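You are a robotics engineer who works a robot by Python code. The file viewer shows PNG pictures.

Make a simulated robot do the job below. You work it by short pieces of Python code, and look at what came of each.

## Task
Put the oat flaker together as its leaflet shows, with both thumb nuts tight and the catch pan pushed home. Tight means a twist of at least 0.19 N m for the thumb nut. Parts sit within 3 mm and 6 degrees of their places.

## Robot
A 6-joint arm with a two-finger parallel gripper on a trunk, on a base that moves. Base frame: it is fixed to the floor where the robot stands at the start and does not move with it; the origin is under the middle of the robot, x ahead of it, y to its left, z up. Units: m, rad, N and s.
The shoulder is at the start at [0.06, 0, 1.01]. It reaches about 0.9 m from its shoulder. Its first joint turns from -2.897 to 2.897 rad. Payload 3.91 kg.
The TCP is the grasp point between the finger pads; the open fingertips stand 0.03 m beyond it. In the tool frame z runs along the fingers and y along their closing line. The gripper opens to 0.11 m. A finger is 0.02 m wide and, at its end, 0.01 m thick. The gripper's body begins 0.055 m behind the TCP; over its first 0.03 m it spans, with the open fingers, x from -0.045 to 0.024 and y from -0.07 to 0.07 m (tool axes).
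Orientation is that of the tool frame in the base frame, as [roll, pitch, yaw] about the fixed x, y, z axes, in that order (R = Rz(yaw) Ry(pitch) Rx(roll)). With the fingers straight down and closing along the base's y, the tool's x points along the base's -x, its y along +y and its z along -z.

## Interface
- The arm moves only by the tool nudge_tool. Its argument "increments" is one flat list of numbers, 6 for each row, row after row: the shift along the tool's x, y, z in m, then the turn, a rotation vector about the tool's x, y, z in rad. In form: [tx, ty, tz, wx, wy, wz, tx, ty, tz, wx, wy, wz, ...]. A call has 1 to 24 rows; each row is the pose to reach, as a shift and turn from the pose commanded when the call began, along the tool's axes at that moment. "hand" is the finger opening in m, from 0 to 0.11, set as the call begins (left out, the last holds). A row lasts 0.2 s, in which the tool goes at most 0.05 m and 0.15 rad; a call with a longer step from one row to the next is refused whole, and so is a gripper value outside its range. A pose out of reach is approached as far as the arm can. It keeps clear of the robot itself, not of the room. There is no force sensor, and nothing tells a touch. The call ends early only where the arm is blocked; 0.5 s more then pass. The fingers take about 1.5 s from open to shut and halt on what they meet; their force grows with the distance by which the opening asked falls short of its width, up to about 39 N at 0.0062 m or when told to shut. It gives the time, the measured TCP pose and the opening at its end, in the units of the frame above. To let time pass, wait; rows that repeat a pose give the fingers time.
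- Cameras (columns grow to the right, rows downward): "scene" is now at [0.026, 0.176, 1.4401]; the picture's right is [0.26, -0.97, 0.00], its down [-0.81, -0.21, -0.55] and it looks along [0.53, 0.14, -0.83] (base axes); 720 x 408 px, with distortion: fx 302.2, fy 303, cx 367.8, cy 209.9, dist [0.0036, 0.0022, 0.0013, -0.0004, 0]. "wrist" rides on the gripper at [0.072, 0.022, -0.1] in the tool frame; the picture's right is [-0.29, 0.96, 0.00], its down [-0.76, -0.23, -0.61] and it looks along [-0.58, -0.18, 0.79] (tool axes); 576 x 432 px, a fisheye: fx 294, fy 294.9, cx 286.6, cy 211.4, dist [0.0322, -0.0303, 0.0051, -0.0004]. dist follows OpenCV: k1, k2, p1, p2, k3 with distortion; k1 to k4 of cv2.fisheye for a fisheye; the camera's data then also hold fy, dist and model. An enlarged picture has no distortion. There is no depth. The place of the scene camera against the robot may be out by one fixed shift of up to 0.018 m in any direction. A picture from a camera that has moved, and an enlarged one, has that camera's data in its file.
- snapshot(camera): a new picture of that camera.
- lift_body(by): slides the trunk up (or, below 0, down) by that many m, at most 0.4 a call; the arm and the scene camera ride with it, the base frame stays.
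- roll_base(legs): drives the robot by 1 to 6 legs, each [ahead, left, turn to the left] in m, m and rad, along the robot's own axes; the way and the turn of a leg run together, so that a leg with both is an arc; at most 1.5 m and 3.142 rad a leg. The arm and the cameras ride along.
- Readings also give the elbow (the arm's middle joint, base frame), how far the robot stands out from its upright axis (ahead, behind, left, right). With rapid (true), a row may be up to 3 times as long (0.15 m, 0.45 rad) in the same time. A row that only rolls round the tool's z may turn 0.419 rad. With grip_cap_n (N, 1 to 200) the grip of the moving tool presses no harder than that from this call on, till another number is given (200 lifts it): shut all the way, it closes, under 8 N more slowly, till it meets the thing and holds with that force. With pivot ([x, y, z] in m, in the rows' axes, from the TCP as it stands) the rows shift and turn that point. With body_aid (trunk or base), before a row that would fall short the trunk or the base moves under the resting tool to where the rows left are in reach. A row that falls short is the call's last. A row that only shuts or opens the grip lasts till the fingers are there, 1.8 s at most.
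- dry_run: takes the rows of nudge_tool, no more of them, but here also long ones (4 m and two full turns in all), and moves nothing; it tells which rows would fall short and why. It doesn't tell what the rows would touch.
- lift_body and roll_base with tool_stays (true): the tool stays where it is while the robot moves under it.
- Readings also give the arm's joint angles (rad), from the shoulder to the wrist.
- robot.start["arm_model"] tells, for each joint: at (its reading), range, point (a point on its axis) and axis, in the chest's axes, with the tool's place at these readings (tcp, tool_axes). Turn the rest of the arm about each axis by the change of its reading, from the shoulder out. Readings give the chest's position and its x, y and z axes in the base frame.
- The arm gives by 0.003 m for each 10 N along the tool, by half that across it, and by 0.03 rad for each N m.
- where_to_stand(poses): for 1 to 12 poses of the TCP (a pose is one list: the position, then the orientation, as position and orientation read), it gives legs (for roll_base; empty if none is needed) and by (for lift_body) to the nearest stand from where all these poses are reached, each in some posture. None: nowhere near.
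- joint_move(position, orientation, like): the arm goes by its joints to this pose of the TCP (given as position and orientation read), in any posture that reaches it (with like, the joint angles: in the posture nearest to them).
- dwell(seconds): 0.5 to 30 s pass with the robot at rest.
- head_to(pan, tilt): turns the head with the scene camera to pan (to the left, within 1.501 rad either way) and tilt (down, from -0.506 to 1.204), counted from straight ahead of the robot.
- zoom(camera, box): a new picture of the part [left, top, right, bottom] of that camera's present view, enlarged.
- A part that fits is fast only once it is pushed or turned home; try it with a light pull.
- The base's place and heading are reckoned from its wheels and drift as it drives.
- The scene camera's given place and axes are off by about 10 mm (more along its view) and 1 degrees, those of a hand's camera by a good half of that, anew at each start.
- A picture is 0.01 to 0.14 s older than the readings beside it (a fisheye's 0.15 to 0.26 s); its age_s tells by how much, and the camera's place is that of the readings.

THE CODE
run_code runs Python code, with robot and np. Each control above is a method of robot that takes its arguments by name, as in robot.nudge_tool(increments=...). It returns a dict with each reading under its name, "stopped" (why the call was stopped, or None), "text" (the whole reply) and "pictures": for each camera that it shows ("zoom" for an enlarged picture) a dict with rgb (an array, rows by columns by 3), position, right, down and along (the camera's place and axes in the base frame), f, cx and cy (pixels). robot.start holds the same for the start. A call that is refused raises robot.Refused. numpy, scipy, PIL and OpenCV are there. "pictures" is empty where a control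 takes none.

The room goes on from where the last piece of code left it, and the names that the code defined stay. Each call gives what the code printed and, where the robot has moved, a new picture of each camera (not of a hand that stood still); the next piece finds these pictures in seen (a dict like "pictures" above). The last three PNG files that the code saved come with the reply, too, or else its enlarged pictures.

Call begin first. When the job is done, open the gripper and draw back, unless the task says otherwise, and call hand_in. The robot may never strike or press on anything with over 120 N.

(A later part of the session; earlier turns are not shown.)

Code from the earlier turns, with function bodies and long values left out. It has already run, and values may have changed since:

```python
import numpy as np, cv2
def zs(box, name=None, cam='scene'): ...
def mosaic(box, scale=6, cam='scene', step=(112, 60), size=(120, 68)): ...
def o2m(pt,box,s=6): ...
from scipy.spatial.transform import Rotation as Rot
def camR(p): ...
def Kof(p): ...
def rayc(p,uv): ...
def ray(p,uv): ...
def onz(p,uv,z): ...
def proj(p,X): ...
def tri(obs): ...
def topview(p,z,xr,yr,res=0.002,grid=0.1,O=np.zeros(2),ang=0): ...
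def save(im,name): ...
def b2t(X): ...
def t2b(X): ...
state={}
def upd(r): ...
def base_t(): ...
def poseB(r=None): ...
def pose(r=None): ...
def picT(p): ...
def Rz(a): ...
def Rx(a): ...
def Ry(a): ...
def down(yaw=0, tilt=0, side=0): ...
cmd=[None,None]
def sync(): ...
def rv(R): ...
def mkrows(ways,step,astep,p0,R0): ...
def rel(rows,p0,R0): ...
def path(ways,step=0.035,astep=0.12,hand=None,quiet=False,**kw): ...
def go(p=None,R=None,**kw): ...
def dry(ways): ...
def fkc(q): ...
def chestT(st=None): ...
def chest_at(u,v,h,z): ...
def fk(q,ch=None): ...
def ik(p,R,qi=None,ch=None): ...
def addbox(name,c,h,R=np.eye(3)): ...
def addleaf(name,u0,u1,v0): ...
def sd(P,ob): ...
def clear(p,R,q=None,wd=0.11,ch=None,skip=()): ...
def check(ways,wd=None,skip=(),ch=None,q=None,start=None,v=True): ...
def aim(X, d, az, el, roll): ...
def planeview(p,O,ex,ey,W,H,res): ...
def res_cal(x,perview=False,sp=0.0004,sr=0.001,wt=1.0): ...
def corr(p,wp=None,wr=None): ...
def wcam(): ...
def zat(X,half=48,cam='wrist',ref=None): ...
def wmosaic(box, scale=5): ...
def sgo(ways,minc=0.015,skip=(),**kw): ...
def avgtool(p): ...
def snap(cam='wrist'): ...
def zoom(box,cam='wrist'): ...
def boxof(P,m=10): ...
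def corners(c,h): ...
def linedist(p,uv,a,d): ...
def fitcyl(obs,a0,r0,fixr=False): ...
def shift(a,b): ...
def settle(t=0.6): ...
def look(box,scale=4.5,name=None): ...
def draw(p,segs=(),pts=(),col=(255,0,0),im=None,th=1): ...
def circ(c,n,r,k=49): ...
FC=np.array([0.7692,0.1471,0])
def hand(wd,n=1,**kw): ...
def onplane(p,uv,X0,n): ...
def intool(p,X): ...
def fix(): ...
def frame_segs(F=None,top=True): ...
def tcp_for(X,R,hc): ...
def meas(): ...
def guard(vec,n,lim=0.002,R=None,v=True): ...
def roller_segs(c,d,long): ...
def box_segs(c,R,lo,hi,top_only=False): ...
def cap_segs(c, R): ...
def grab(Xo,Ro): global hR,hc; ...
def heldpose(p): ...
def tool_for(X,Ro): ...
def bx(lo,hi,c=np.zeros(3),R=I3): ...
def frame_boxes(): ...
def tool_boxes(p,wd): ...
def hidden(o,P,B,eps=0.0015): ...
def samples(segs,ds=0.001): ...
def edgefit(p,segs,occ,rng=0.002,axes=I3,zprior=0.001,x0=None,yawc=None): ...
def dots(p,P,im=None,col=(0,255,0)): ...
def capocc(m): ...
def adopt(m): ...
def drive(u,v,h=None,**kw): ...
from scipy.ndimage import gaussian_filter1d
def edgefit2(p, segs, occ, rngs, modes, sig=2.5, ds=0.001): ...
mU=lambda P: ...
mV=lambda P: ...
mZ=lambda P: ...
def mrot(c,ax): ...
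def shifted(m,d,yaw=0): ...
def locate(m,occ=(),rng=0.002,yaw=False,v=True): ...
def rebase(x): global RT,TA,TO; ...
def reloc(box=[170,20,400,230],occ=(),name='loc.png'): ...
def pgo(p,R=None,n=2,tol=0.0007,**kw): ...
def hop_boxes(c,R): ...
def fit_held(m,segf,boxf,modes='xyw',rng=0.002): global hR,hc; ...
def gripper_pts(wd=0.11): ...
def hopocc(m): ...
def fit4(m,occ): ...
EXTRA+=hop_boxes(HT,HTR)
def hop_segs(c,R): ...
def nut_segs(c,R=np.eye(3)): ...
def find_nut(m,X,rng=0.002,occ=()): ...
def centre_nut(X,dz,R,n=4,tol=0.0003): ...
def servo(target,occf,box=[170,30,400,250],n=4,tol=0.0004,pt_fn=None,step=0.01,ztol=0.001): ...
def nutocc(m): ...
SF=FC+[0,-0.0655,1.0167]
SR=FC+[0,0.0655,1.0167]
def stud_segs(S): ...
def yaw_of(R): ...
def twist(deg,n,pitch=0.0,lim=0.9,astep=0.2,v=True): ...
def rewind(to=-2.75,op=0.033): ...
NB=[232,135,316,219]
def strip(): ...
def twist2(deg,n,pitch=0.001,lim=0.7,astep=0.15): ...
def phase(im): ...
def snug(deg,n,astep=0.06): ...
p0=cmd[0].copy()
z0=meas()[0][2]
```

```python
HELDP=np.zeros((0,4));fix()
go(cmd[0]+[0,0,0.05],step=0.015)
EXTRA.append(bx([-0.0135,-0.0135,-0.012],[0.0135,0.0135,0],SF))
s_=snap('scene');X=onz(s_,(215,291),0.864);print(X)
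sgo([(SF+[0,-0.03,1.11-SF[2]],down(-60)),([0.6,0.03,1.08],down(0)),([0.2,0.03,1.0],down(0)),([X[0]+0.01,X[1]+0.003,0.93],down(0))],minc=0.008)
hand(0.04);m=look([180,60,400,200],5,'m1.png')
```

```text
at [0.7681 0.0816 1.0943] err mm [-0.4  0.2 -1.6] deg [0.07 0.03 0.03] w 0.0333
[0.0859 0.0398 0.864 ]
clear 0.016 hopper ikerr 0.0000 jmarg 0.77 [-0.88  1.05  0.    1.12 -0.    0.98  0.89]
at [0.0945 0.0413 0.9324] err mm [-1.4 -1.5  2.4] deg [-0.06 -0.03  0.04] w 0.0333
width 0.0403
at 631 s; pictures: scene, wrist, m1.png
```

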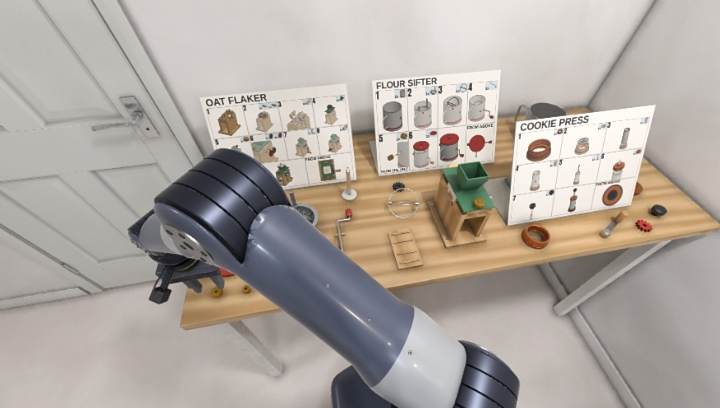

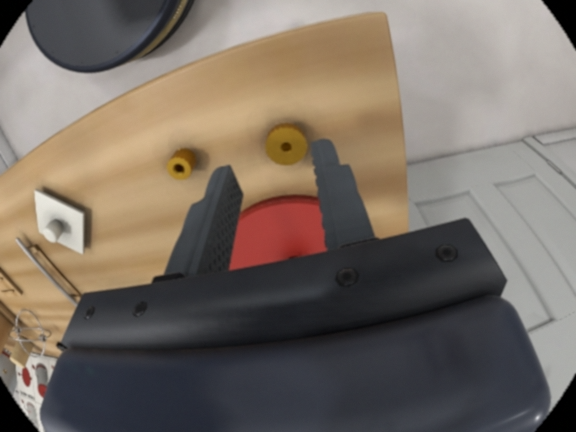

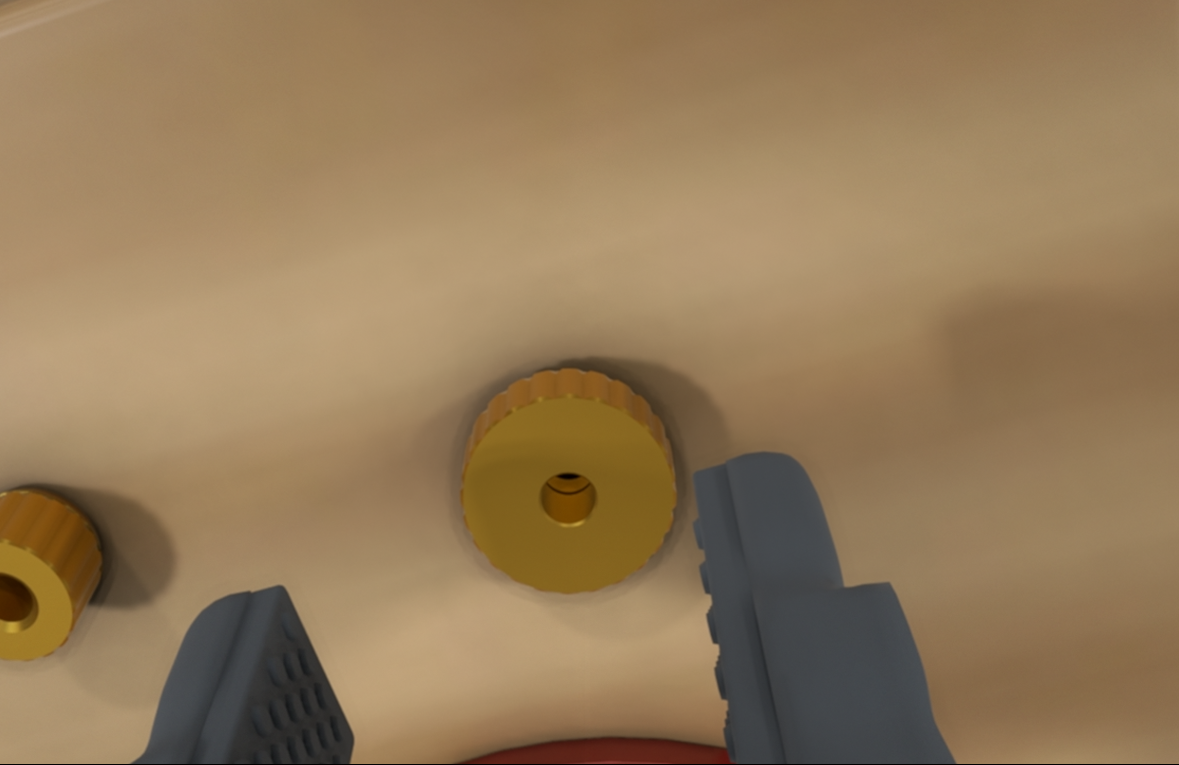

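```python
N2=onz(m,(568,500),0.864);print(N2,[np.linalg.norm(onz(m,uv,0.864)-N2) for uv in [(461,495),(677,495)]])
def centre_nut(X,dz,n=5,tol=0.0004):
    for i in range(n):
        settle();m=zat(X,42);Xs=find_nut(m,X);pt,Rt=m['tool'];h=(Xs-pt)@Rt
        print('nut in tool',np.round(h*1000,2))
        adopt(m)
        if (np.abs(h[:2]).max()<tol and abs(h[2]-dz)<0.0008) or i==n-1: break
        go(pt+0.5*Rt@(h-[0,0,dz]),quiet=True,step=0.01)
    return m,Xs
pgo(N2+[0,0,0.04],down(0),hand=0.037,n=1)
go(N2+[0,0,0.022],step=0.01)
m,Xs=centre_nut(N2,0.022)
hand(0.0,grip_cap_n=25);pt,Rt=m['tool'];hc=(Xs-pt)@Rt;hR=np.round(Rt.T)
go(cmd[0]+[0,0,0.05],step=0.012)
settle();m=zoom(NB);fit_held(m,nut_segs,lambda c,R:[],'xy');save(draw(m,nut_segs(*heldpose(m))),'m1.png')
HELDP=np.array([[0,0,0.028,0.008]])
Rn=down(128)
sgo([([0.2,0.05,1.08],down(20)),([0.62,0.2,1.13],down(100)),(SR+[0,0.01,0.11],Rn),(SR+[0,0,0.075],Rn)],minc=0.008)
pgo(SR+[0,0,hc[2]+0.042],Rn,n=1,step=0.015)
z1=zat(SR+[0,0,0.004],30);save(draw(z1,stud_segs(SR)),'m2.png');print(heldpose(z1)[0]-SR,state['joint angles'])
```

```text
[0.0907 0.0485 0.864 ] [np.float64(0.013327334206018612), np.float64(0.013577030806852308)]
pgo err mm [ 1.5  0.2 -1.2] deg [-0.08 -0.08  0.09] iters 1
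at [0.0893 0.0497 0.8864] err mm [-1.4  1.1  0.4] deg [ 0.03 -0.01  0.07] w 0.0375
nut in tool [ 0.72  0.23 23.  ]
nut in tool [ 0.14  0.11 22.26]
width 0.0255
at [0.0906 0.0479 0.9362] err mm [ 0.1 -1.3 -0.1] deg [-0.01  0.17  0.02] w 0.0254
held fit xy [0.34 0.09] score 1.96/0.68 hc [0.0005 0.0002 0.0223]
clear 0.013 hopper ikerr 0.0000 jmarg 0.34 [ 0.44  0.85  0.    0.96  0.    1.34 -2.66]
at [0.7694 0.2124 1.0896] err mm [ 0.2 -0.2 -2.1] deg [-0.18  0.29 -0.24] w 0.0254
pgo err mm [ 2.1 -1.4 -0.8] deg [-0.27  0.37 -0.3 ] iters 1
[ 0.0025 -0.0014  0.0412] [0.44, 0.859, 0.0, 0.97, 0.005, 1.318, -2.66]
at 647 s; pictures: scene, wrist, m1.png, m2.png
```

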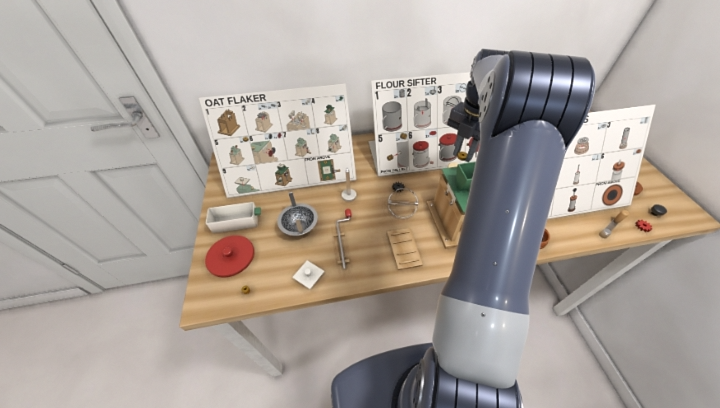

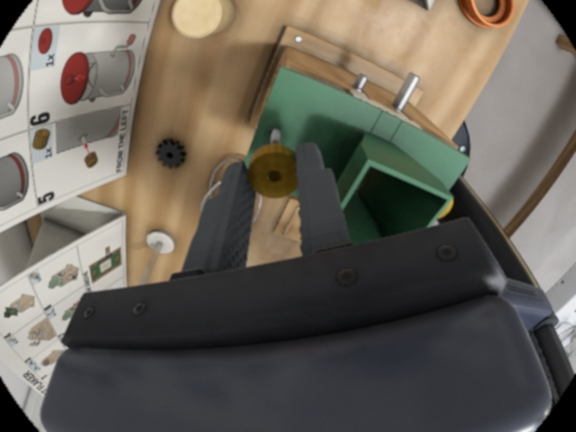

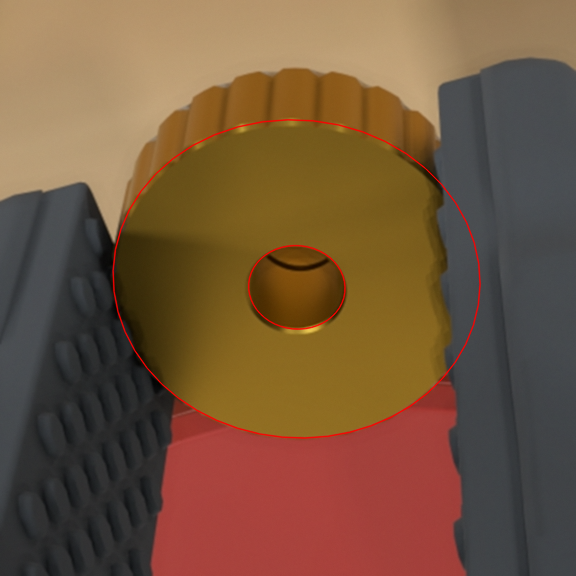

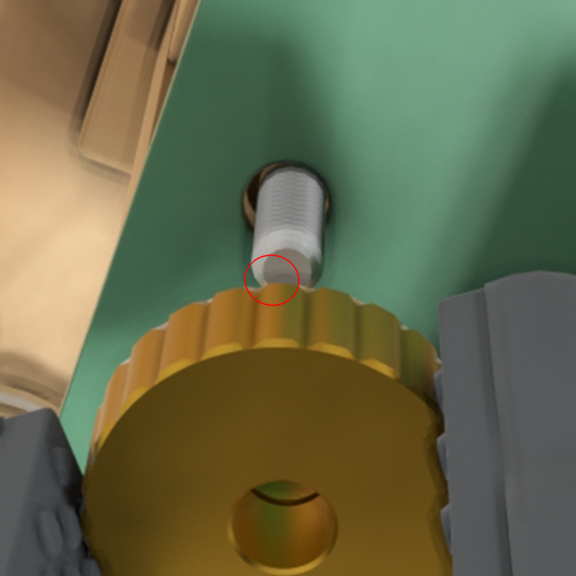

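```python
Sx=onz(z1,(286,273),1.0167);e=heldpose(z1)[0]-Sx;print(Sx-SR,e)
adopt(z1)
Rh=Rot.from_rotvec(0.7*rv(Rn@cmd[1].T)).as_matrix()@cmd[1]
go(cmd[0]-[e[0]*0.6,e[1]*0.6,0.0],Rh)
settle();z1=zat(SR+[0,0,0.004],30);save(draw(z1,stud_segs(SR)),'m2.png');print(heldpose(z1)[0]-SR,np.degrees(rv(z1['tool'][1]@Rn.T)))
```

```text
[ 0.001  -0.0009  0.    ] [ 0.0015 -0.0005  0.0412]
at [0.7676 0.2127 1.0799] err mm [-2.8  1.2 -0.3] deg [ 0.12 -0.3   0.42] w 0.0254
[ 0.0006 -0.0005  0.0415] [ 0.1077 -0.1673  0.1526]
at 648 s; pictures: scene, wrist, m2.png
```

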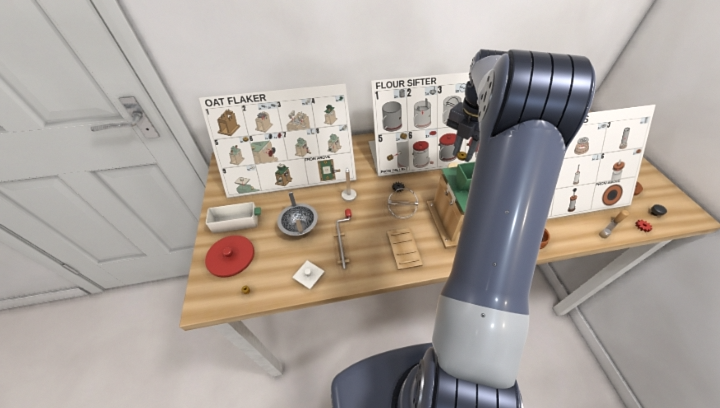

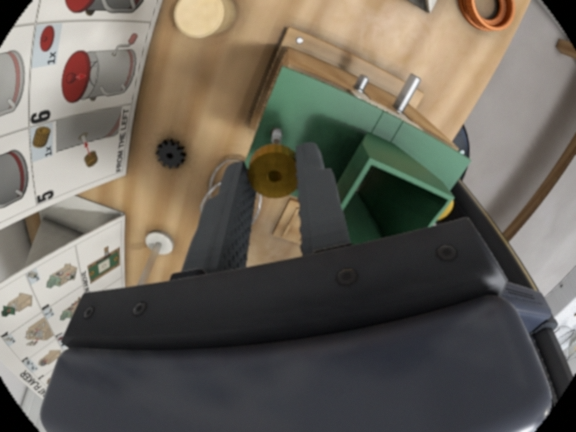

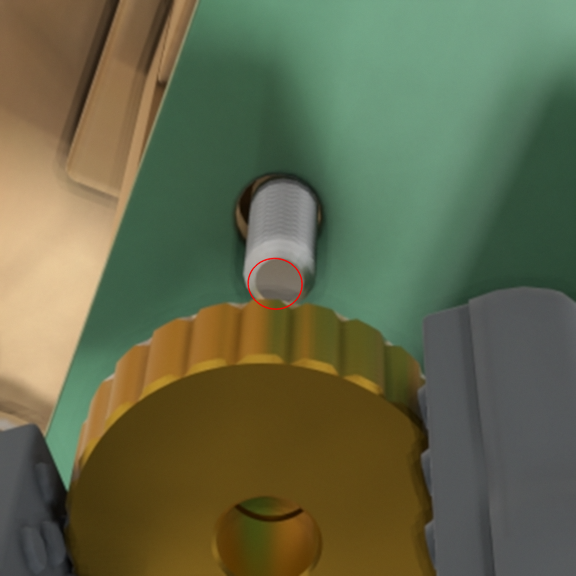

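```python
Sx=onz(z1,(279,283),1.0167);e=heldpose(z1)[0]-Sx;print(Sx-SR,e)
adopt(z1)
go(cmd[0]-[e[0]*0.6,e[1]*0.6,0.024],step=0.008)
ok=guard([0,0,-0.012],6,lim=0.0025)
if ok: guard([0,0,-0.006],6,lim=0.0018)
settle();z1=zoom(NB);print(heldpose(z1)[0]-SR,cmd[0]);save(draw(z1,nut_segs(*heldpose(z1))),'m1.png')
```

```text
[ 0.0002 -0.0003  0.    ] [ 0.0005 -0.0002  0.0415]
at [0.7684 0.2116 1.0569] err mm [-0.6 -0.4  0.5] deg [0.02 0.05 0.06] w 0.0254
1 [0.7685 0.211  1.0547] err [-0.5 -1.   0.3] [-0.05 -0.    0.04] 0.0254
2 [0.7689 0.2114 1.0535] err [-0.1 -0.6  1.1] [ 0.04 -0.01  0.02] 0.0254
3 [0.7691 0.2112 1.0525] err [ 0.1 -0.8  2.1] [ 0.13 -0.15  0.07] 0.0254
4 [0.7695 0.2115 1.0483] err [ 0.5 -0.5 -0.2] [ 0.04 -0.12  0.15] 0.0254
5 [0.7682 0.2109 1.047 ] err [-0.8 -1.1  0.6] [ 0.08 -0.1   0.05] 0.0254
6 [0.7698 0.2115 1.0459] err [ 0.8 -0.5  1.5] [ 0.18 -0.08  0.02] 0.0254
1 [0.7695 0.2115 1.0441] err [ 0.5 -0.5  0.7] [-0.07 -0.06  0.02] 0.0255
2 [0.7695 0.2115 1.0441] err [ 0.5 -0.6  1.7] [-0.01 -0.11  0.02] 0.0255
3 [0.7701 0.2118 1.0441] err [ 1.1 -0.2  2.6] [ 0.1  -0.08  0.  ] 0.0255
contact
[ 0.0015 -0.0006  0.0051] [0.769  0.212  1.0414]
at 659 s; pictures: scene, wrist, m1.png
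```

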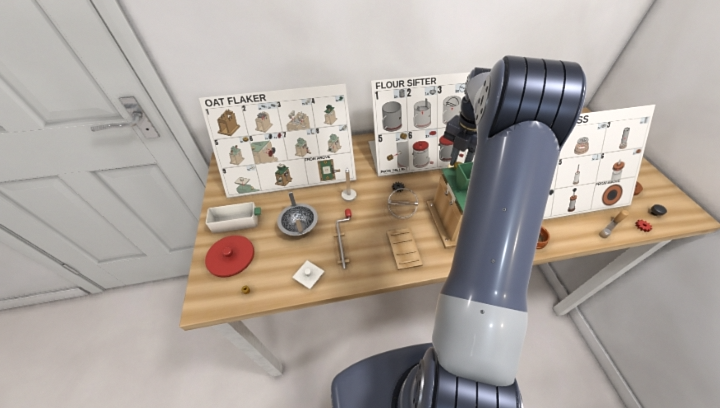

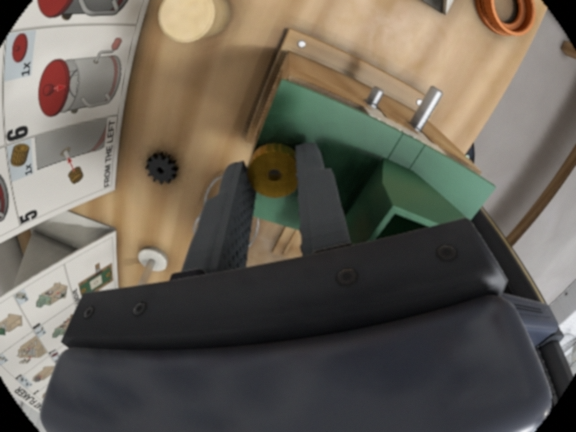

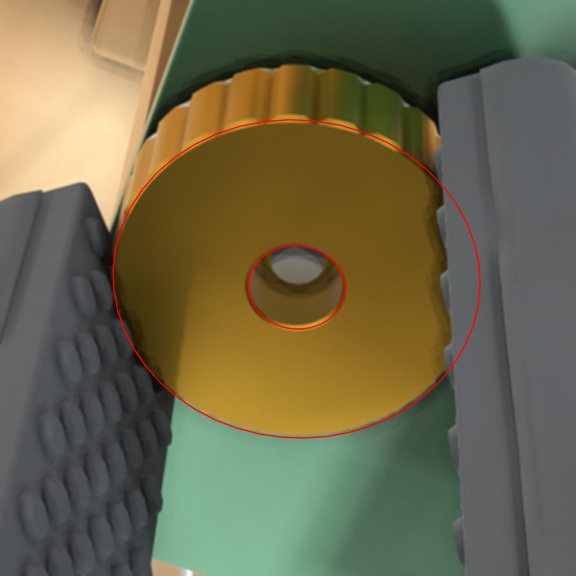

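```python
print(check([(cmd[0],cmd[1]@Rz(100)),(cmd[0],cmd[1]@Rz(200)),(cmd[0],cmd[1]@Rz(310))],skip=('hopper','plate','studs','frame'))[0])
twist(310,7,pitch=0.001)
p0=cmd[0].copy();z0=meas()[0][2]
guard([0,0,z0-p0[2]+0.0025],3,lim=0.004)
go([p0[0],p0[1],z0-0.0005]);settle();z1=zoom(NB);save(z1['rgb'],'m1.png')
```

```text
clear 0.051 cookie ikerr 0.0000 jmarg 0.25 [ 0.44  0.9   0.    1.02 -0.    1.22  2.75]
0.05112771025493716
J7 -1.90 [0.7697 0.2117 1.0429] err [ 0.7 -0.3  1.6] rot [ 0.25  0.04 -0.43] 0.0255
J7 -1.12 [0.7691 0.2124 1.0435] err [0.1 0.4 2.3] rot [ 0.16 -0.16 -0.  ] 0.0255
J7 -0.35 [0.7695 0.2127 1.0435] err [0.5 0.7 2.5] rot [-0.05 -0.23 -0.08] 0.0255
J7 0.42 [0.7701 0.213  1.0431] err [1.1 1.  2.2] rot [-0.08 -0.14 -0.35] 0.0255
J7 1.20 [0.7699 0.2127 1.0432] err [0.9 0.7 2.3] rot [-0.16 -0.18 -0.22] 0.0255
J7 1.97 [0.7701 0.212  1.0432] err [1.1 0.  2.5] rot [-0.12 -0.06 -0.17] 0.0255
J7 2.75 [0.7702 0.2118 1.043 ] err [ 1.2 -0.2  2.4] rot [-0.2   0.21 -0.15] 0.0255
1 [0.7703 0.2118 1.043 ] err [ 1.3 -0.2  0.8] [ 0.17 -0.25  0.24] 0.0255
2 [0.7703 0.2118 1.043 ] err [ 1.3 -0.2 -0.8] [ 0.09 -0.24  0.15] 0.0255
3 [0.7703 0.2118 1.043 ] err [ 1.3 -0.2 -2.5] [ 0.12 -0.24  0.15] 0.0255
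at [0.7696 0.2116 1.0429] err mm [ 0.6 -0.4  0.4] deg [ 0.17 -0.22  0.14] w 0.0255
at 674 s; pictures: scene, wrist, m1.png
```

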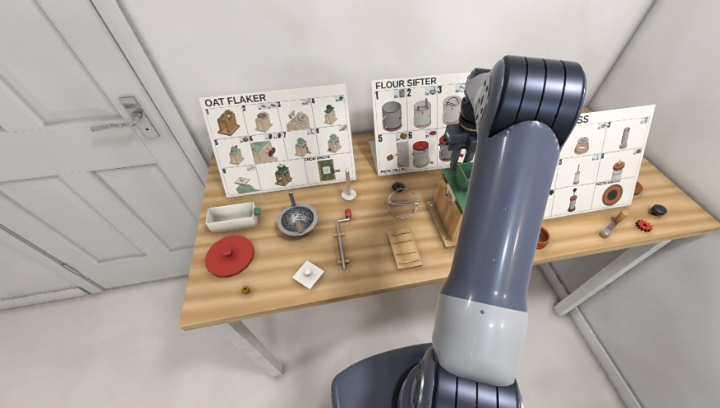

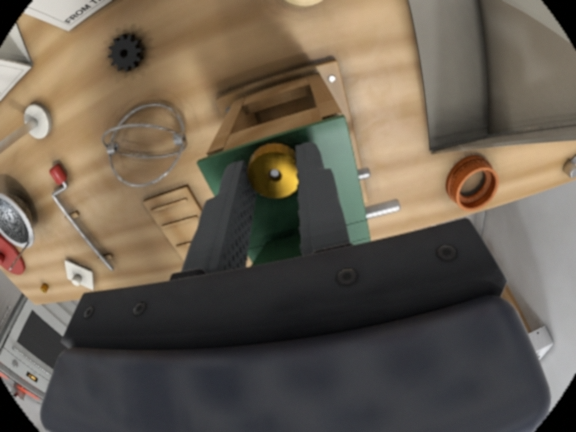

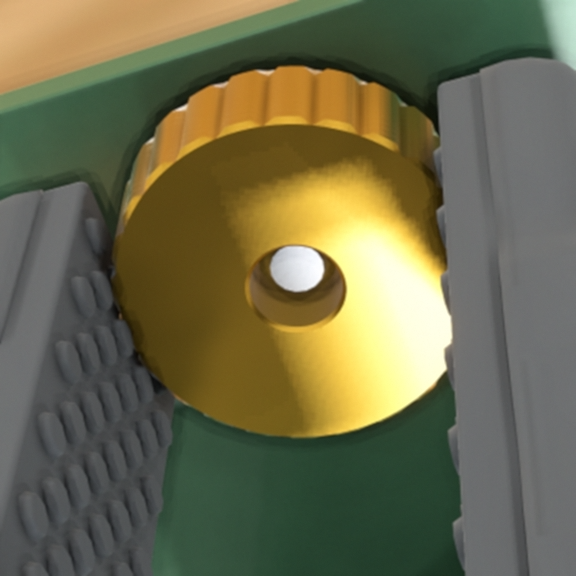

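```python
hand(0.033);go([0.7694,0.2121,1.0410],quiet=True)
for k in range(3):
    rewind();hand(0.0,grip_cap_n=25)
    ok=twist(315,4,pitch=0.001)
    if not ok: break
rewind();hand(0.0,grip_cap_n=25)
twist2(315,14,pitch=0.0006)
```

```text
width 0.0337
width 0.0337
width 0.0262
J7 -1.36 [0.7687 0.2134 1.0401] err [-0.7  1.3 -0.7] rot [-0.1  -0.08  0.19] 0.0262
J7 0.01 [0.7693 0.2131 1.04  ] err [-0.1  1.  -0.6] rot [ 0.06 -0.48  0.42] 0.0262
J7 1.39 [0.7702 0.2125 1.0407] err [0.8 0.4 0.4] rot [-0.22 -0.33  0.35] 0.0262
J7 2.77 [0.7703 0.2115 1.04  ] err [ 0.9 -0.6 -0.1] rot [-0.08 -0.19  0.39] 0.0262
width 0.033
width 0.0257
J7 -1.38 [0.7685 0.2128 1.0412] err [-0.9  0.7  1.3] rot [-0.17  0.22 -0.04] 0.0255
J7 -0.00 [0.7695 0.2126 1.0404] err [0.1 0.5 0.7] rot [ 0.01 -0.52  0.11] 0.0255
J7 1.37 [0.7698 0.2125 1.0399] err [0.4 0.4 0.4] rot [-0.16 -0.07 -0.13] 0.0255
J7 2.75 [0.7696 0.2113 1.0401] err [ 0.2 -0.8  0.8] rot [-0.09 -0.15  0.23] 0.0255
width 0.0332
width 0.0259
J7 -1.38 [0.7683 0.2131 1.0397] err [-1.1  1.   0.7] rot [-0.19  0.14  0.11] 0.0259
J7 0.00 [0.7695 0.2133 1.0392] err [0.1 1.2 0.4] rot [ 0.08 -0.03  0.37] 0.0259
J7 1.38 [0.77   0.2116 1.0401] err [ 0.6 -0.5  1.5] rot [ 0.04 -0.33  0.3 ] 0.0259
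J7 2.75 [0.7698 0.2112 1.0394] err [ 0.4 -0.9  1. ] rot [-0.03 -0.1   0.32] 0.0259
width 0.033
width 0.0257
J7 -2.35 [0.7691 0.2116 1.0394] err [-0.3 -0.5  1. ] rot [-0.16  0.06  0.13] 0.0255
J7 -1.96 [0.7687 0.2125 1.0385] err [-0.7  0.4  0.2] rot [-0.08 -0.11  0.18] 0.0255
J7 -1.57 [0.7689 0.2123 1.0389] err [-0.5  0.2  0.7] rot [-0.19 -0.09  0.05] 0.0255
J7 -1.18 [0.7693 0.2132 1.0397] err [-0.1  1.1  1.5] rot [-0.21 -0.07  0.09] 0.0255
J7 -0.78 [0.7689 0.213  1.0395] err [-0.5  0.9  1.3] rot [-0.11 -0.04  0.29] 0.0255
J7 -0.39 [0.7689 0.2127 1.0393] err [-0.5  0.6  1.1] rot [-0.07  0.06  0.27] 0.0255
J7 0.00 [0.769  0.2133 1.0391] err [-0.4  1.2  1. ] rot [ 0.14  0.03 -0.  ] 0.0255
J7 0.39 [0.7696 0.2125 1.0387] err [0.2 0.4 0.7] rot [ 0.12 -0.09 -0.05] 0.0255
J7 0.79 [0.7698 0.2134 1.0394] err [0.4 1.3 1.3] rot [ 0.04 -0.09  0.06] 0.0255
J7 1.18 [0.7702 0.2127 1.0388] err [0.8 0.6 0.8] rot [-0.11 -0.24 -0.04] 0.0255
J7 1.57 [0.7711 0.2126 1.0384] err [1.7 0.5 0.4] rot [-0.26  0.19  0.09] 0.0255
J7 1.96 [0.7707 0.2121 1.039 ] err [1.3 0.  1.1] rot [-0.2   0.13 -0.16] 0.0255
J7 2.36 [0.7695 0.2115 1.0387] err [ 0.1 -0.6  0.9] rot [-0.3   0.14  0.09] 0.0256
J7 2.75 [0.7698 0.2119 1.0386] err [ 0.4 -0.2  0.8] rot [-0.05  0.06  0.24] 0.0256
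at 748 s; pictures: scene, wrist, strips.png
```

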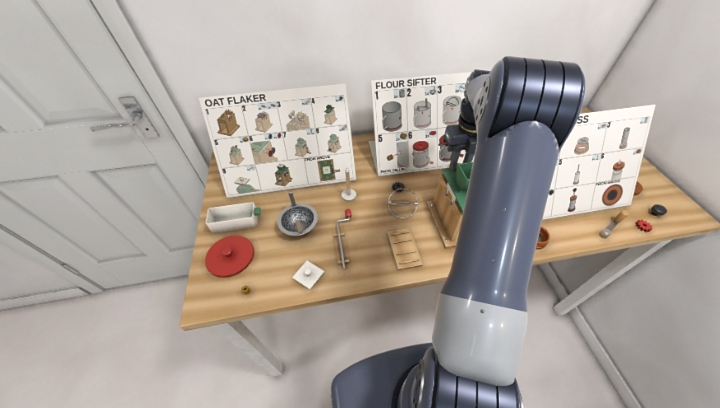

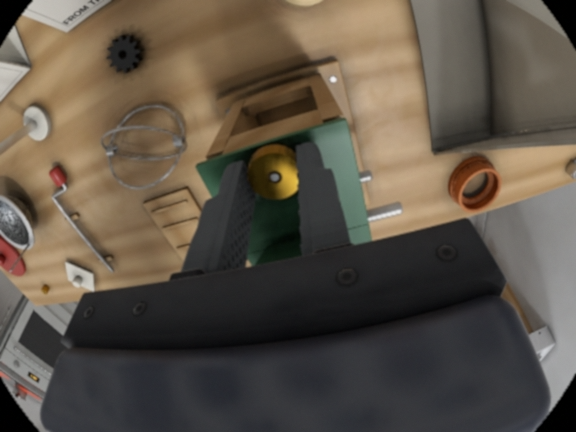

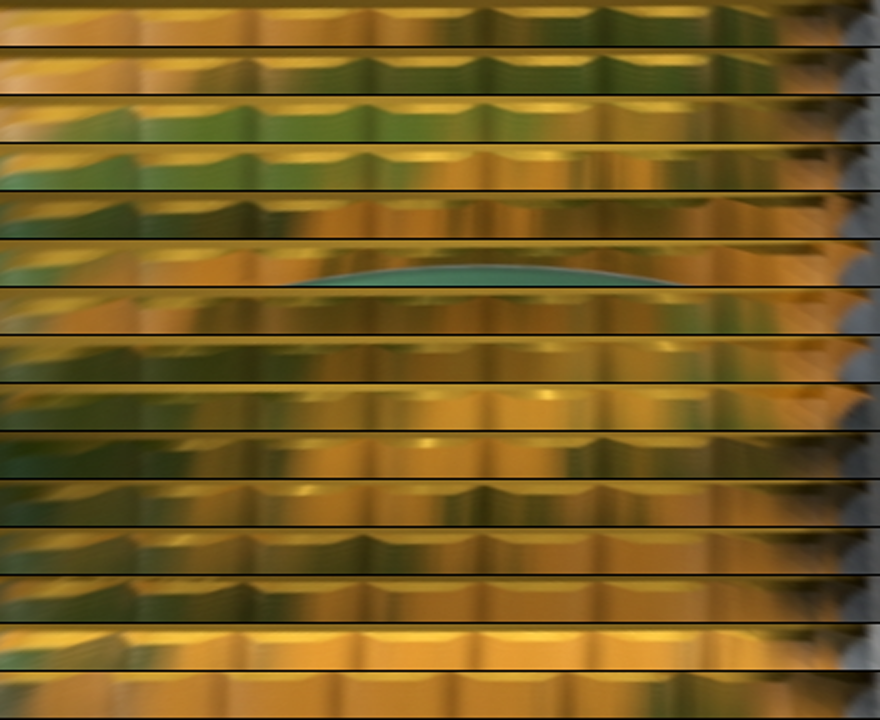

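```python
rewind(to=-1.0);go(cmd[0]-[0,0,0.0008],quiet=True);print('free lag',np.degrees(rv(cmd[1].T@meas()[1])));hand(0.0,grip_cap_n=200);settle()
snug(130,26)
```

```text
width 0.0327
free lag [-0.2305 -0.366   0.1288]
width 0.0251
phase 11.125
turned 5 lag at end -0.75 settled -0.28 J7 -0.93 -0.923 phase 10.875 0.0251
turned 10 lag at end -0.59 settled -0.14 J7 -0.845 -0.836 phase 9.875 0.0251
turned 15 lag at end -0.89 settled -0.31 J7 -0.757 -0.75 phase 0.875 0.0251
turned 20 lag at end -1.19 settled -0.54 J7 -0.674 -0.667 phase 0.5 0.0251
turned 25 lag at end -0.86 settled -0.36 J7 -0.583 -0.574 phase 13.875 0.0253
turned 30 lag at end -0.88 settled -0.44 J7 -0.497 -0.489 phase 8.125 0.0253
turned 35 lag at end -0.72 settled -0.30 J7 -0.408 -0.4 phase 7.625 0.0253
turned 40 lag at end -0.91 settled -0.53 J7 -0.325 -0.314 phase 7.375 0.0253
turned 45 lag at end -0.87 settled -0.56 J7 -0.236 -0.229 phase 7.125 0.0253
turned 50 lag at end -0.77 settled -0.19 J7 -0.145 -0.136 phase 6.25 0.0253
turned 55 lag at end -0.73 settled -0.26 J7 -0.056 -0.049 phase 3.375 0.0255
turned 60 lag at end -0.28 settled -0.19 J7 0.037 0.038 phase 13.375 0.0256
turned 65 lag at end -0.47 settled -0.29 J7 0.119 0.124 phase 9.25 0.0256
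turned 70 lag at end -0.26 settled -0.24 J7 0.215 0.215 phase 4.875 0.0254
turned 75 lag at end -0.33 settled -0.19 J7 0.297 0.298 phase 13.875 0.0255
turned 80 lag at end -0.52 settled -0.13 J7 0.382 0.387 phase 9.25 0.0251
turned 85 lag at end -1.05 settled -0.54 J7 0.461 0.469 phase 7.25 0.0252
turned 90 lag at end -0.95 settled -0.42 J7 0.552 0.559 phase 3.625 0.0255
turned 95 lag at end -0.49 settled -0.36 J7 0.648 0.648 phase 14.5 0.026
turned 100 lag at end -0.62 settled -0.53 J7 0.73 0.733 phase 11.0 0.026
turned 105 lag at end -0.47 settled -0.25 J7 0.819 0.822 phase 6.0 0.0254
turned 110 lag at end -0.31 settled -0.39 J7 0.909 0.909 phase 1.5 0.0253
turned 115 lag at end -0.73 settled -0.53 J7 0.988 0.993 phase 12.5 0.0251
turned 120 lag at end -0.91 settled -0.52 J7 1.072 1.08 phase 9.25 0.0252
turned 125 lag at end -0.87 settled -0.37 J7 1.159 1.168 phase 5.25 0.0258
turned 130 lag at end -0.54 settled -0.26 J7 1.25 1.255 phase 1.375 0.0254
at 786 s; pictures: scene, wrist, strips.png
```

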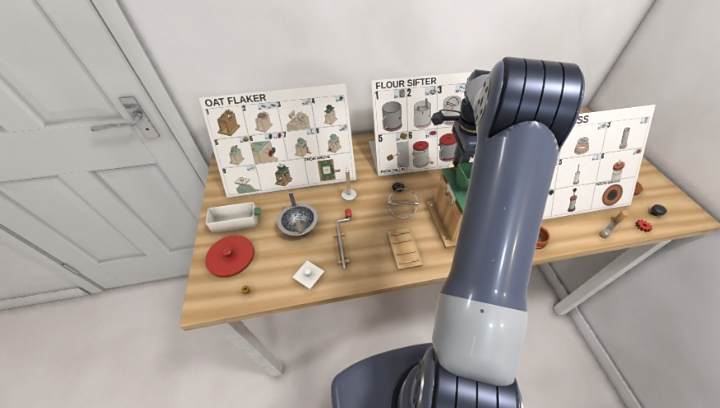

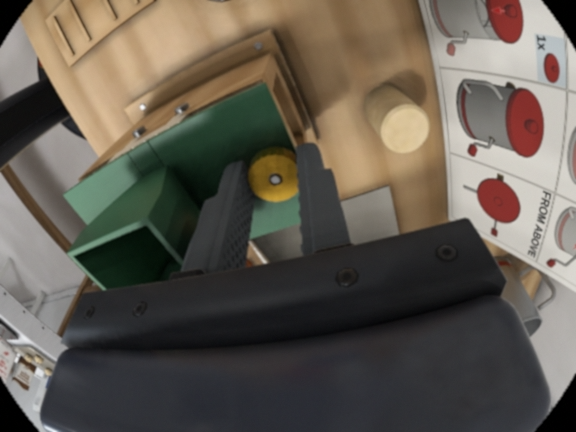

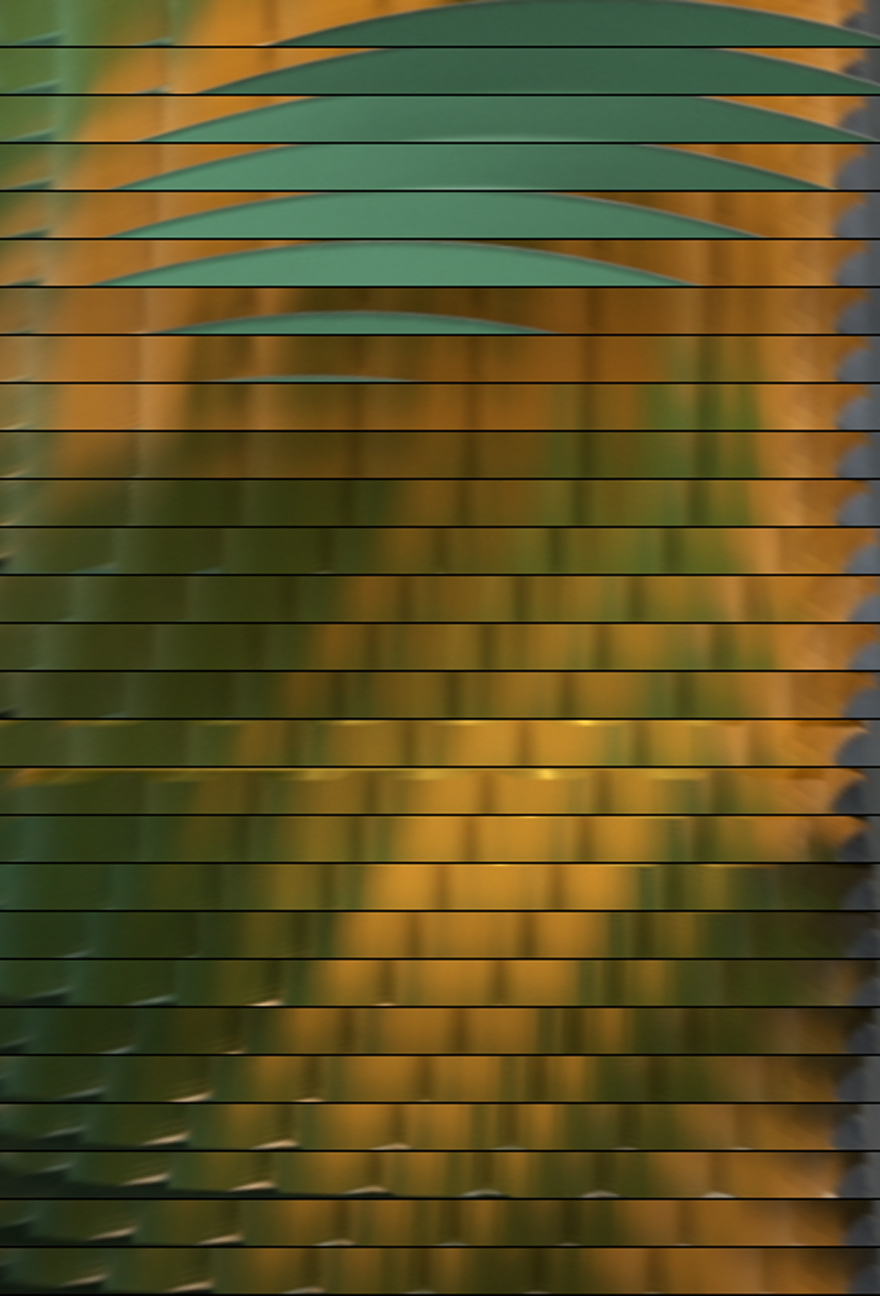

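```python
hand(0.033);HELDP=np.zeros((0,4));fix()
go(cmd[0]+[0,0,0.075],step=0.015)
EXTRA.append(bx([-0.0135,-0.0135,-0.012],[0.0135,0.0135,0],SR))
sgo([(SF+[0,0,0.10],down(0)),(SF+[0,0,0.05],down(0))],minc=0.008,hand=0.036)
pgo(SF+[0,0,0.04],down(0),n=1)
go(SF+[0,0,0.0215],step=0.008)
m,Xs=centre_nut(SF+[0,0,0.0],0.0215)
print('free lag',np.degrees(rv(cmd[1].T@meas()[1])));hand(0.0);settle()
snug(30,8)
hand(0.034);fix();go(cmd[0]+[0,0,0.07],step=0.015)
```

```text
width 0.0328
at [0.7676 0.2124 1.1133] err mm [-1.   0.4 -0.7] deg [0.04 0.02 0.05] w 0.0328
clear 0.021 hopper ikerr 0.0000 jmarg 0.64 [ 0.56  0.58  0.    1.49  0.    1.07 -0.54]
at [0.7717 0.0818 1.0673] err mm [2.5 0.2 0.6] deg [-0.06 -0.21  0.27] w 0.0358
pgo err mm [-0.1 -0.2 -0.2] deg [ 0.02 -0.2   0.31] iters 1
at [0.7681 0.0816 1.0373] err mm [-1.1 -0.  -0.9] deg [-0.08 -0.01 -0.04] w 0.0358
nut in tool [-0.15  0.08 20.68]
nut in tool [ 1.13  0.34 20.79]
nut in tool [ 0.8   0.26 21.29]
nut in tool [ 0.81  0.26 21.29]
nut in tool [-1.12 -0.16 22.74]
free lag [-0.001   0.0006 -0.0006]
width 0.0255
phase 4.375
turned 4 lag at end -1.08 settled -0.57 J7 -0.496 -0.489 phase 3.0 0.0258
turned 8 lag at end -0.82 settled -0.52 J7 -0.428 -0.422 phase 0.875 0.0258
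turned 11 lag at end -0.61 settled -0.21 J7 -0.36 -0.354 phase 11.875 0.0259
turned 15 lag at end -0.41 settled -0.24 J7 -0.29 -0.288 phase 9.0 0.0256
turned 19 lag at end -0.32 settled -0.10 J7 -0.223 -0.22 phase 5.5 0.0255
turned 22 lag at end -0.17 settled -0.09 J7 -0.157 -0.155 phase 0.875 0.0251
turned 26 lag at end -0.31 settled -0.17 J7 -0.096 -0.093 phase 13.25 0.0252
turned 30 lag at end -0.68 settled -0.26 J7 -0.037 -0.03 phase 11.0 0.0252
width 0.0341
at [0.7677 0.082  1.1081] err mm [-1.1  1.5  0.2] deg [0.07 0.01 0.11] w 0.0341
at 816 s; pictures: scene, wrist, strips.png
```

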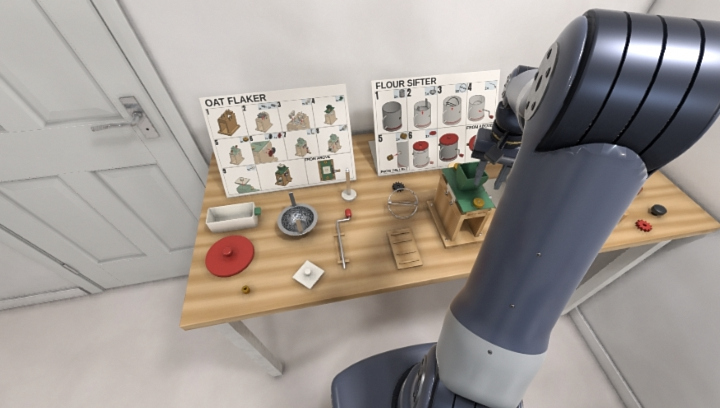

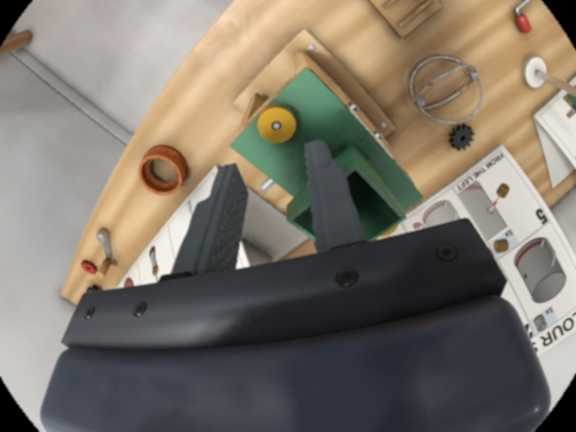

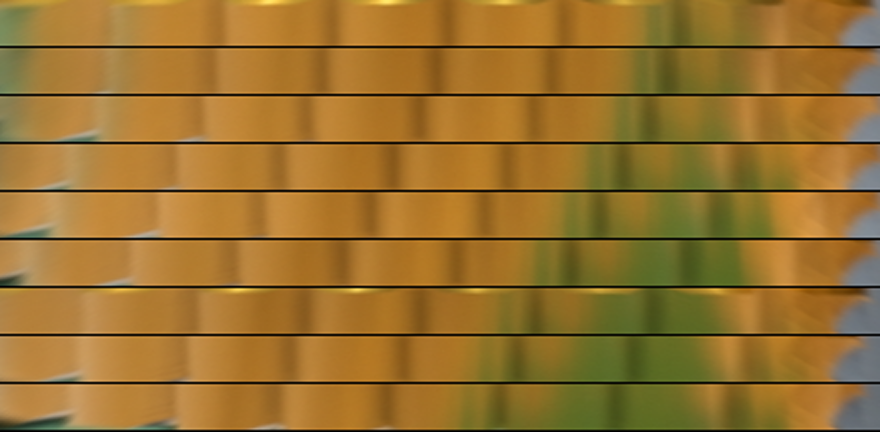

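```python
addbox('nutF',SF-[0,0,0.006],[0.0135,0.0135,0.007]);addbox('nutR',SR-[0,0,0.006],[0.0135,0.0135,0.007])
s_=snap('scene');X=onz(s_,(398,187),0.858);print(X)
sgo([([0.65,0.1,1.12],down(0)),([X[0]+0.01,X[1]-0.03,1.0],down(0))],hand=0.06)
GV=[look([180,20,400,220],4.5,'m1.png')]
sgo(([X[0]+0.01,X[1]-0.01,0.96],down(-70)))
GV.append(look([170,20,420,220],4.5,'m2.png'))
```

```text
[0.6216 0.2976 0.858 ]
clear 0.026 hopper ikerr 0.0000 jmarg 0.83 [ 0.18  0.99  0.    0.99 -0.    1.16 -0.17]
at [0.6313 0.2674 1.0008] err mm [-0.3 -0.2  0.8] deg [ 0.   -0.32  0.33] w 0.06
clear 0.035 plate ikerr 0.0000 jmarg 0.85 [0.18 1.1  0.   0.9  0.   1.14 1.06]
at [0.6308 0.289  0.9604] err mm [-0.8  1.4  0.4] deg [ 0.03 -0.17  0.25] w 0.06
at 823 s; pictures: scene, wrist, m1.png, m2.png
```

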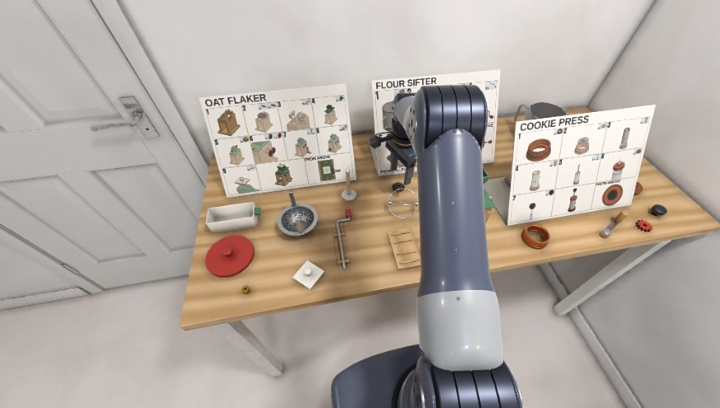

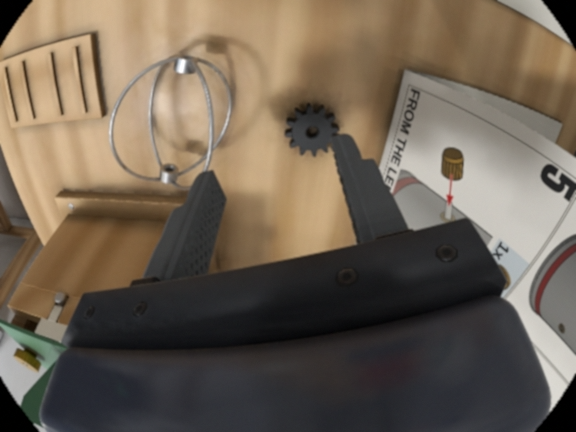

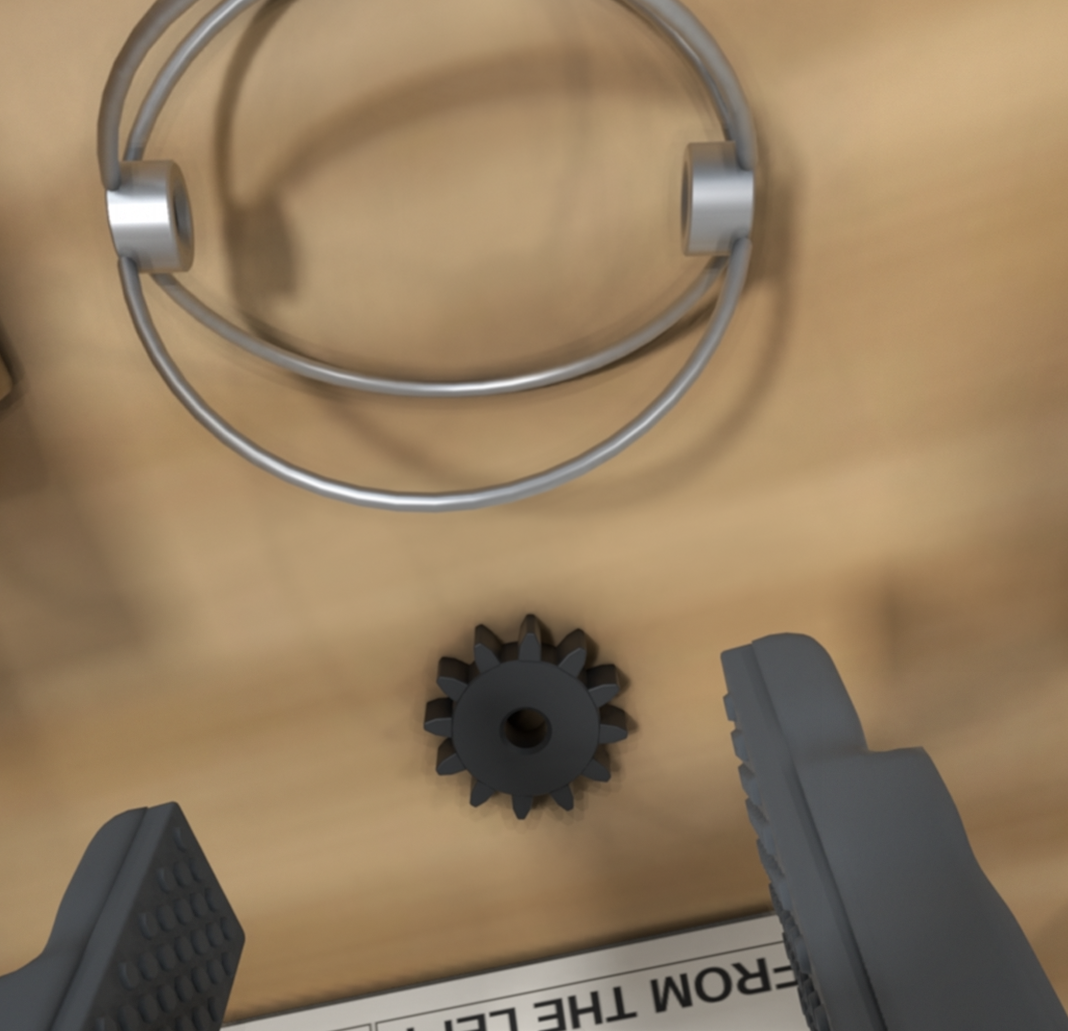

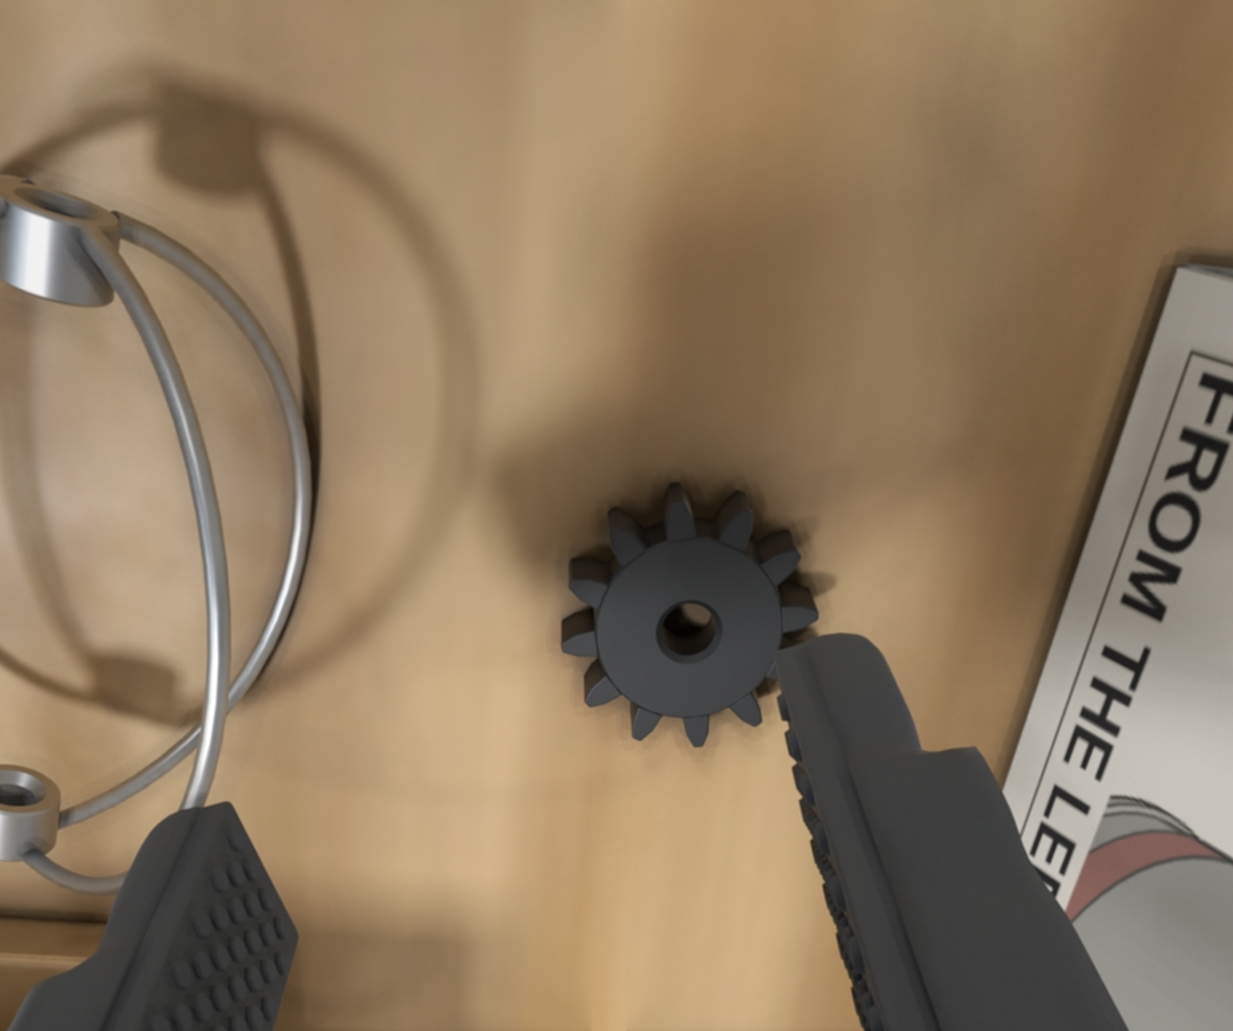

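```python
A,B=GV
GB,e=tri([(A,(526,730)),(B,(689,631))]);print(GB,e)
tipsB=[(678,500),(744,508),(798,556),(818,613),(757,725),(698,745),(638,740),(590,705),(563,643),(571,587),(612,524)]
for uv in tipsB:
    d=onz(B,uv,GB[2])-GB;print(np.round(np.linalg.norm(d)*1000,1),np.round(np.degrees(np.arctan2(d[1],d[0]))%30,1),end=' | ')
print();print('root',[np.linalg.norm(onz(B,uv,GB[2])-GB) for uv in [(595,630),(782,625)]],'chamfer',[np.linalg.norm(onz(B,uv,GB[2])-GB) for uv in [(656,631),(722,631)]])
X=onz(B,(678,500),GB[2]);print('bottom of tooth',[ (z_,np.round(proj(B,[X[0],X[1],z_]))) for z_ in (0.848,0.85,0.852)])
print(tri([(A,(718,198)),(B,(55,245))]),tri([(A,(150,215)),(B,(15,815))]))
print(onz(B,(1176,266),0.852),onz(B,(1005,785),0.852))
```

```text
[0.638  0.3145 0.8599] [array([-1.8,  2.8]), array([-2.1, -3.7])]
19.9 10.8 | 20.0 11.8 | 19.9 8.6 | 20.6 10.4 | 21.0 10.4 | 20.8 12.0 | 20.9 13.9 | 20.2 15.0 | 19.8 11.4 | 19.4 14.3 | 20.3 10.7 | 
root [np.float64(0.014533326609887336), np.float64(0.01498712976549207)] chamfer [np.float64(0.0049051093358109385), np.float64(0.005615273676045893)]
bottom of tooth [(0.848, array([673., 476.])), (0.85, array([674., 480.])), (0.852, array([675., 484.]))]
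(array([0.5861, 0.231 , 0.8825]), [array([-5.1,  5.2]), array([-5. , -8.1])]) (array([0.6658, 0.2107, 0.8808]), [array([-4.3,  7. ]), array([-4.6, -6.3])])
[0.5842 0.3773 0.852 ] [0.6664 0.3753 0.852 ]
at 823 s; pictures: none, as the robot has not moved
```

```python
addbox('agit',[0.626,0.221,0.882],[0.048,0.034,0.034],Rz(-14));addbox('sifter',[0.795,0.376+0.07,0.9714],[0.212,0.006,0.168],Rx(-30))
addbox('ring',[0.976,0.041,0.865],[0.034,0.034,0.016]);addbox('dough',[0.80,0.31,0.89],[0.025,0.025,0.04]);addbox('fbase',FC+[0,-0.002,0.856],[0.0612,0.085,0.006])
def gear_segs(c,R,rh=0.0052,tip=0.0205):
    pts=[]
    for k in range(12):
        Q=Rz(30*k)
        t=np.array([[0.0148,-0.0022],[0.0178,-0.0019],[tip,-0.0007],[tip,0.0007],[0.0178,0.0019],[0.0148,0.0022]])
        P=np.c_[t,np.zeros(6)]@Q.T@R.T+c
        pts+=[[P[i],P[i+1]] for i in range(5)]
    return pts+[circ(c,R[:,2],rh),circ(c,R[:,2],0.0148)]
def gear_boxes(c,R): return []
def find_gear(m,X,R,rng=0.002,ar=0.06,**kw):
    x,s_,bg,P=edgefit2(m,gear_segs(X,R,**kw),tool_boxes(m,state['gripper_width']),[(rng,rng/6)]*2+[(ar,0.02)],[mU,mV,mrot(X,[0,0,1.])],ds=0.0005)
    print('gear fit',np.round(x*1000,2),'%.2f/%.2f'%(s_,bg));return X+[x[0],x[1],0],Rz(np.degrees(x[2]))@R
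GB[2]=0.8595;GBR=Rz(11.7)
sgo([(GB+[0,0,0.11],down(-70)),(GB+[0,0,0.10],down(-3.3)),(GB+[0,0,0.045],down(-3.3))],hand=0.054,minc=0.01)
settle();m=zat(GB,50);GB,GBR=find_gear(m,GB,GBR);print(GB,np.degrees(rv(GBR)));save(draw(m,gear_segs(GB,GBR)),'m1.png')
```

```text
clear 0.025 table ikerr 0.0000 jmarg 0.70 [ 0.18  1.27  0.    0.73  0.    1.14 -0.11]
at [0.6384 0.3134 0.9043] err mm [ 0.4 -1.1 -0.2] deg [-0.14 -0.43  0.19] w 0.0541
gear fit [ 0.2  -0.72 -4.61] 1.82/0.79
[0.6382 0.3137 0.8595] [ 0.      0.     11.4357]
at 827 s; pictures: scene, wrist, m1.png
```

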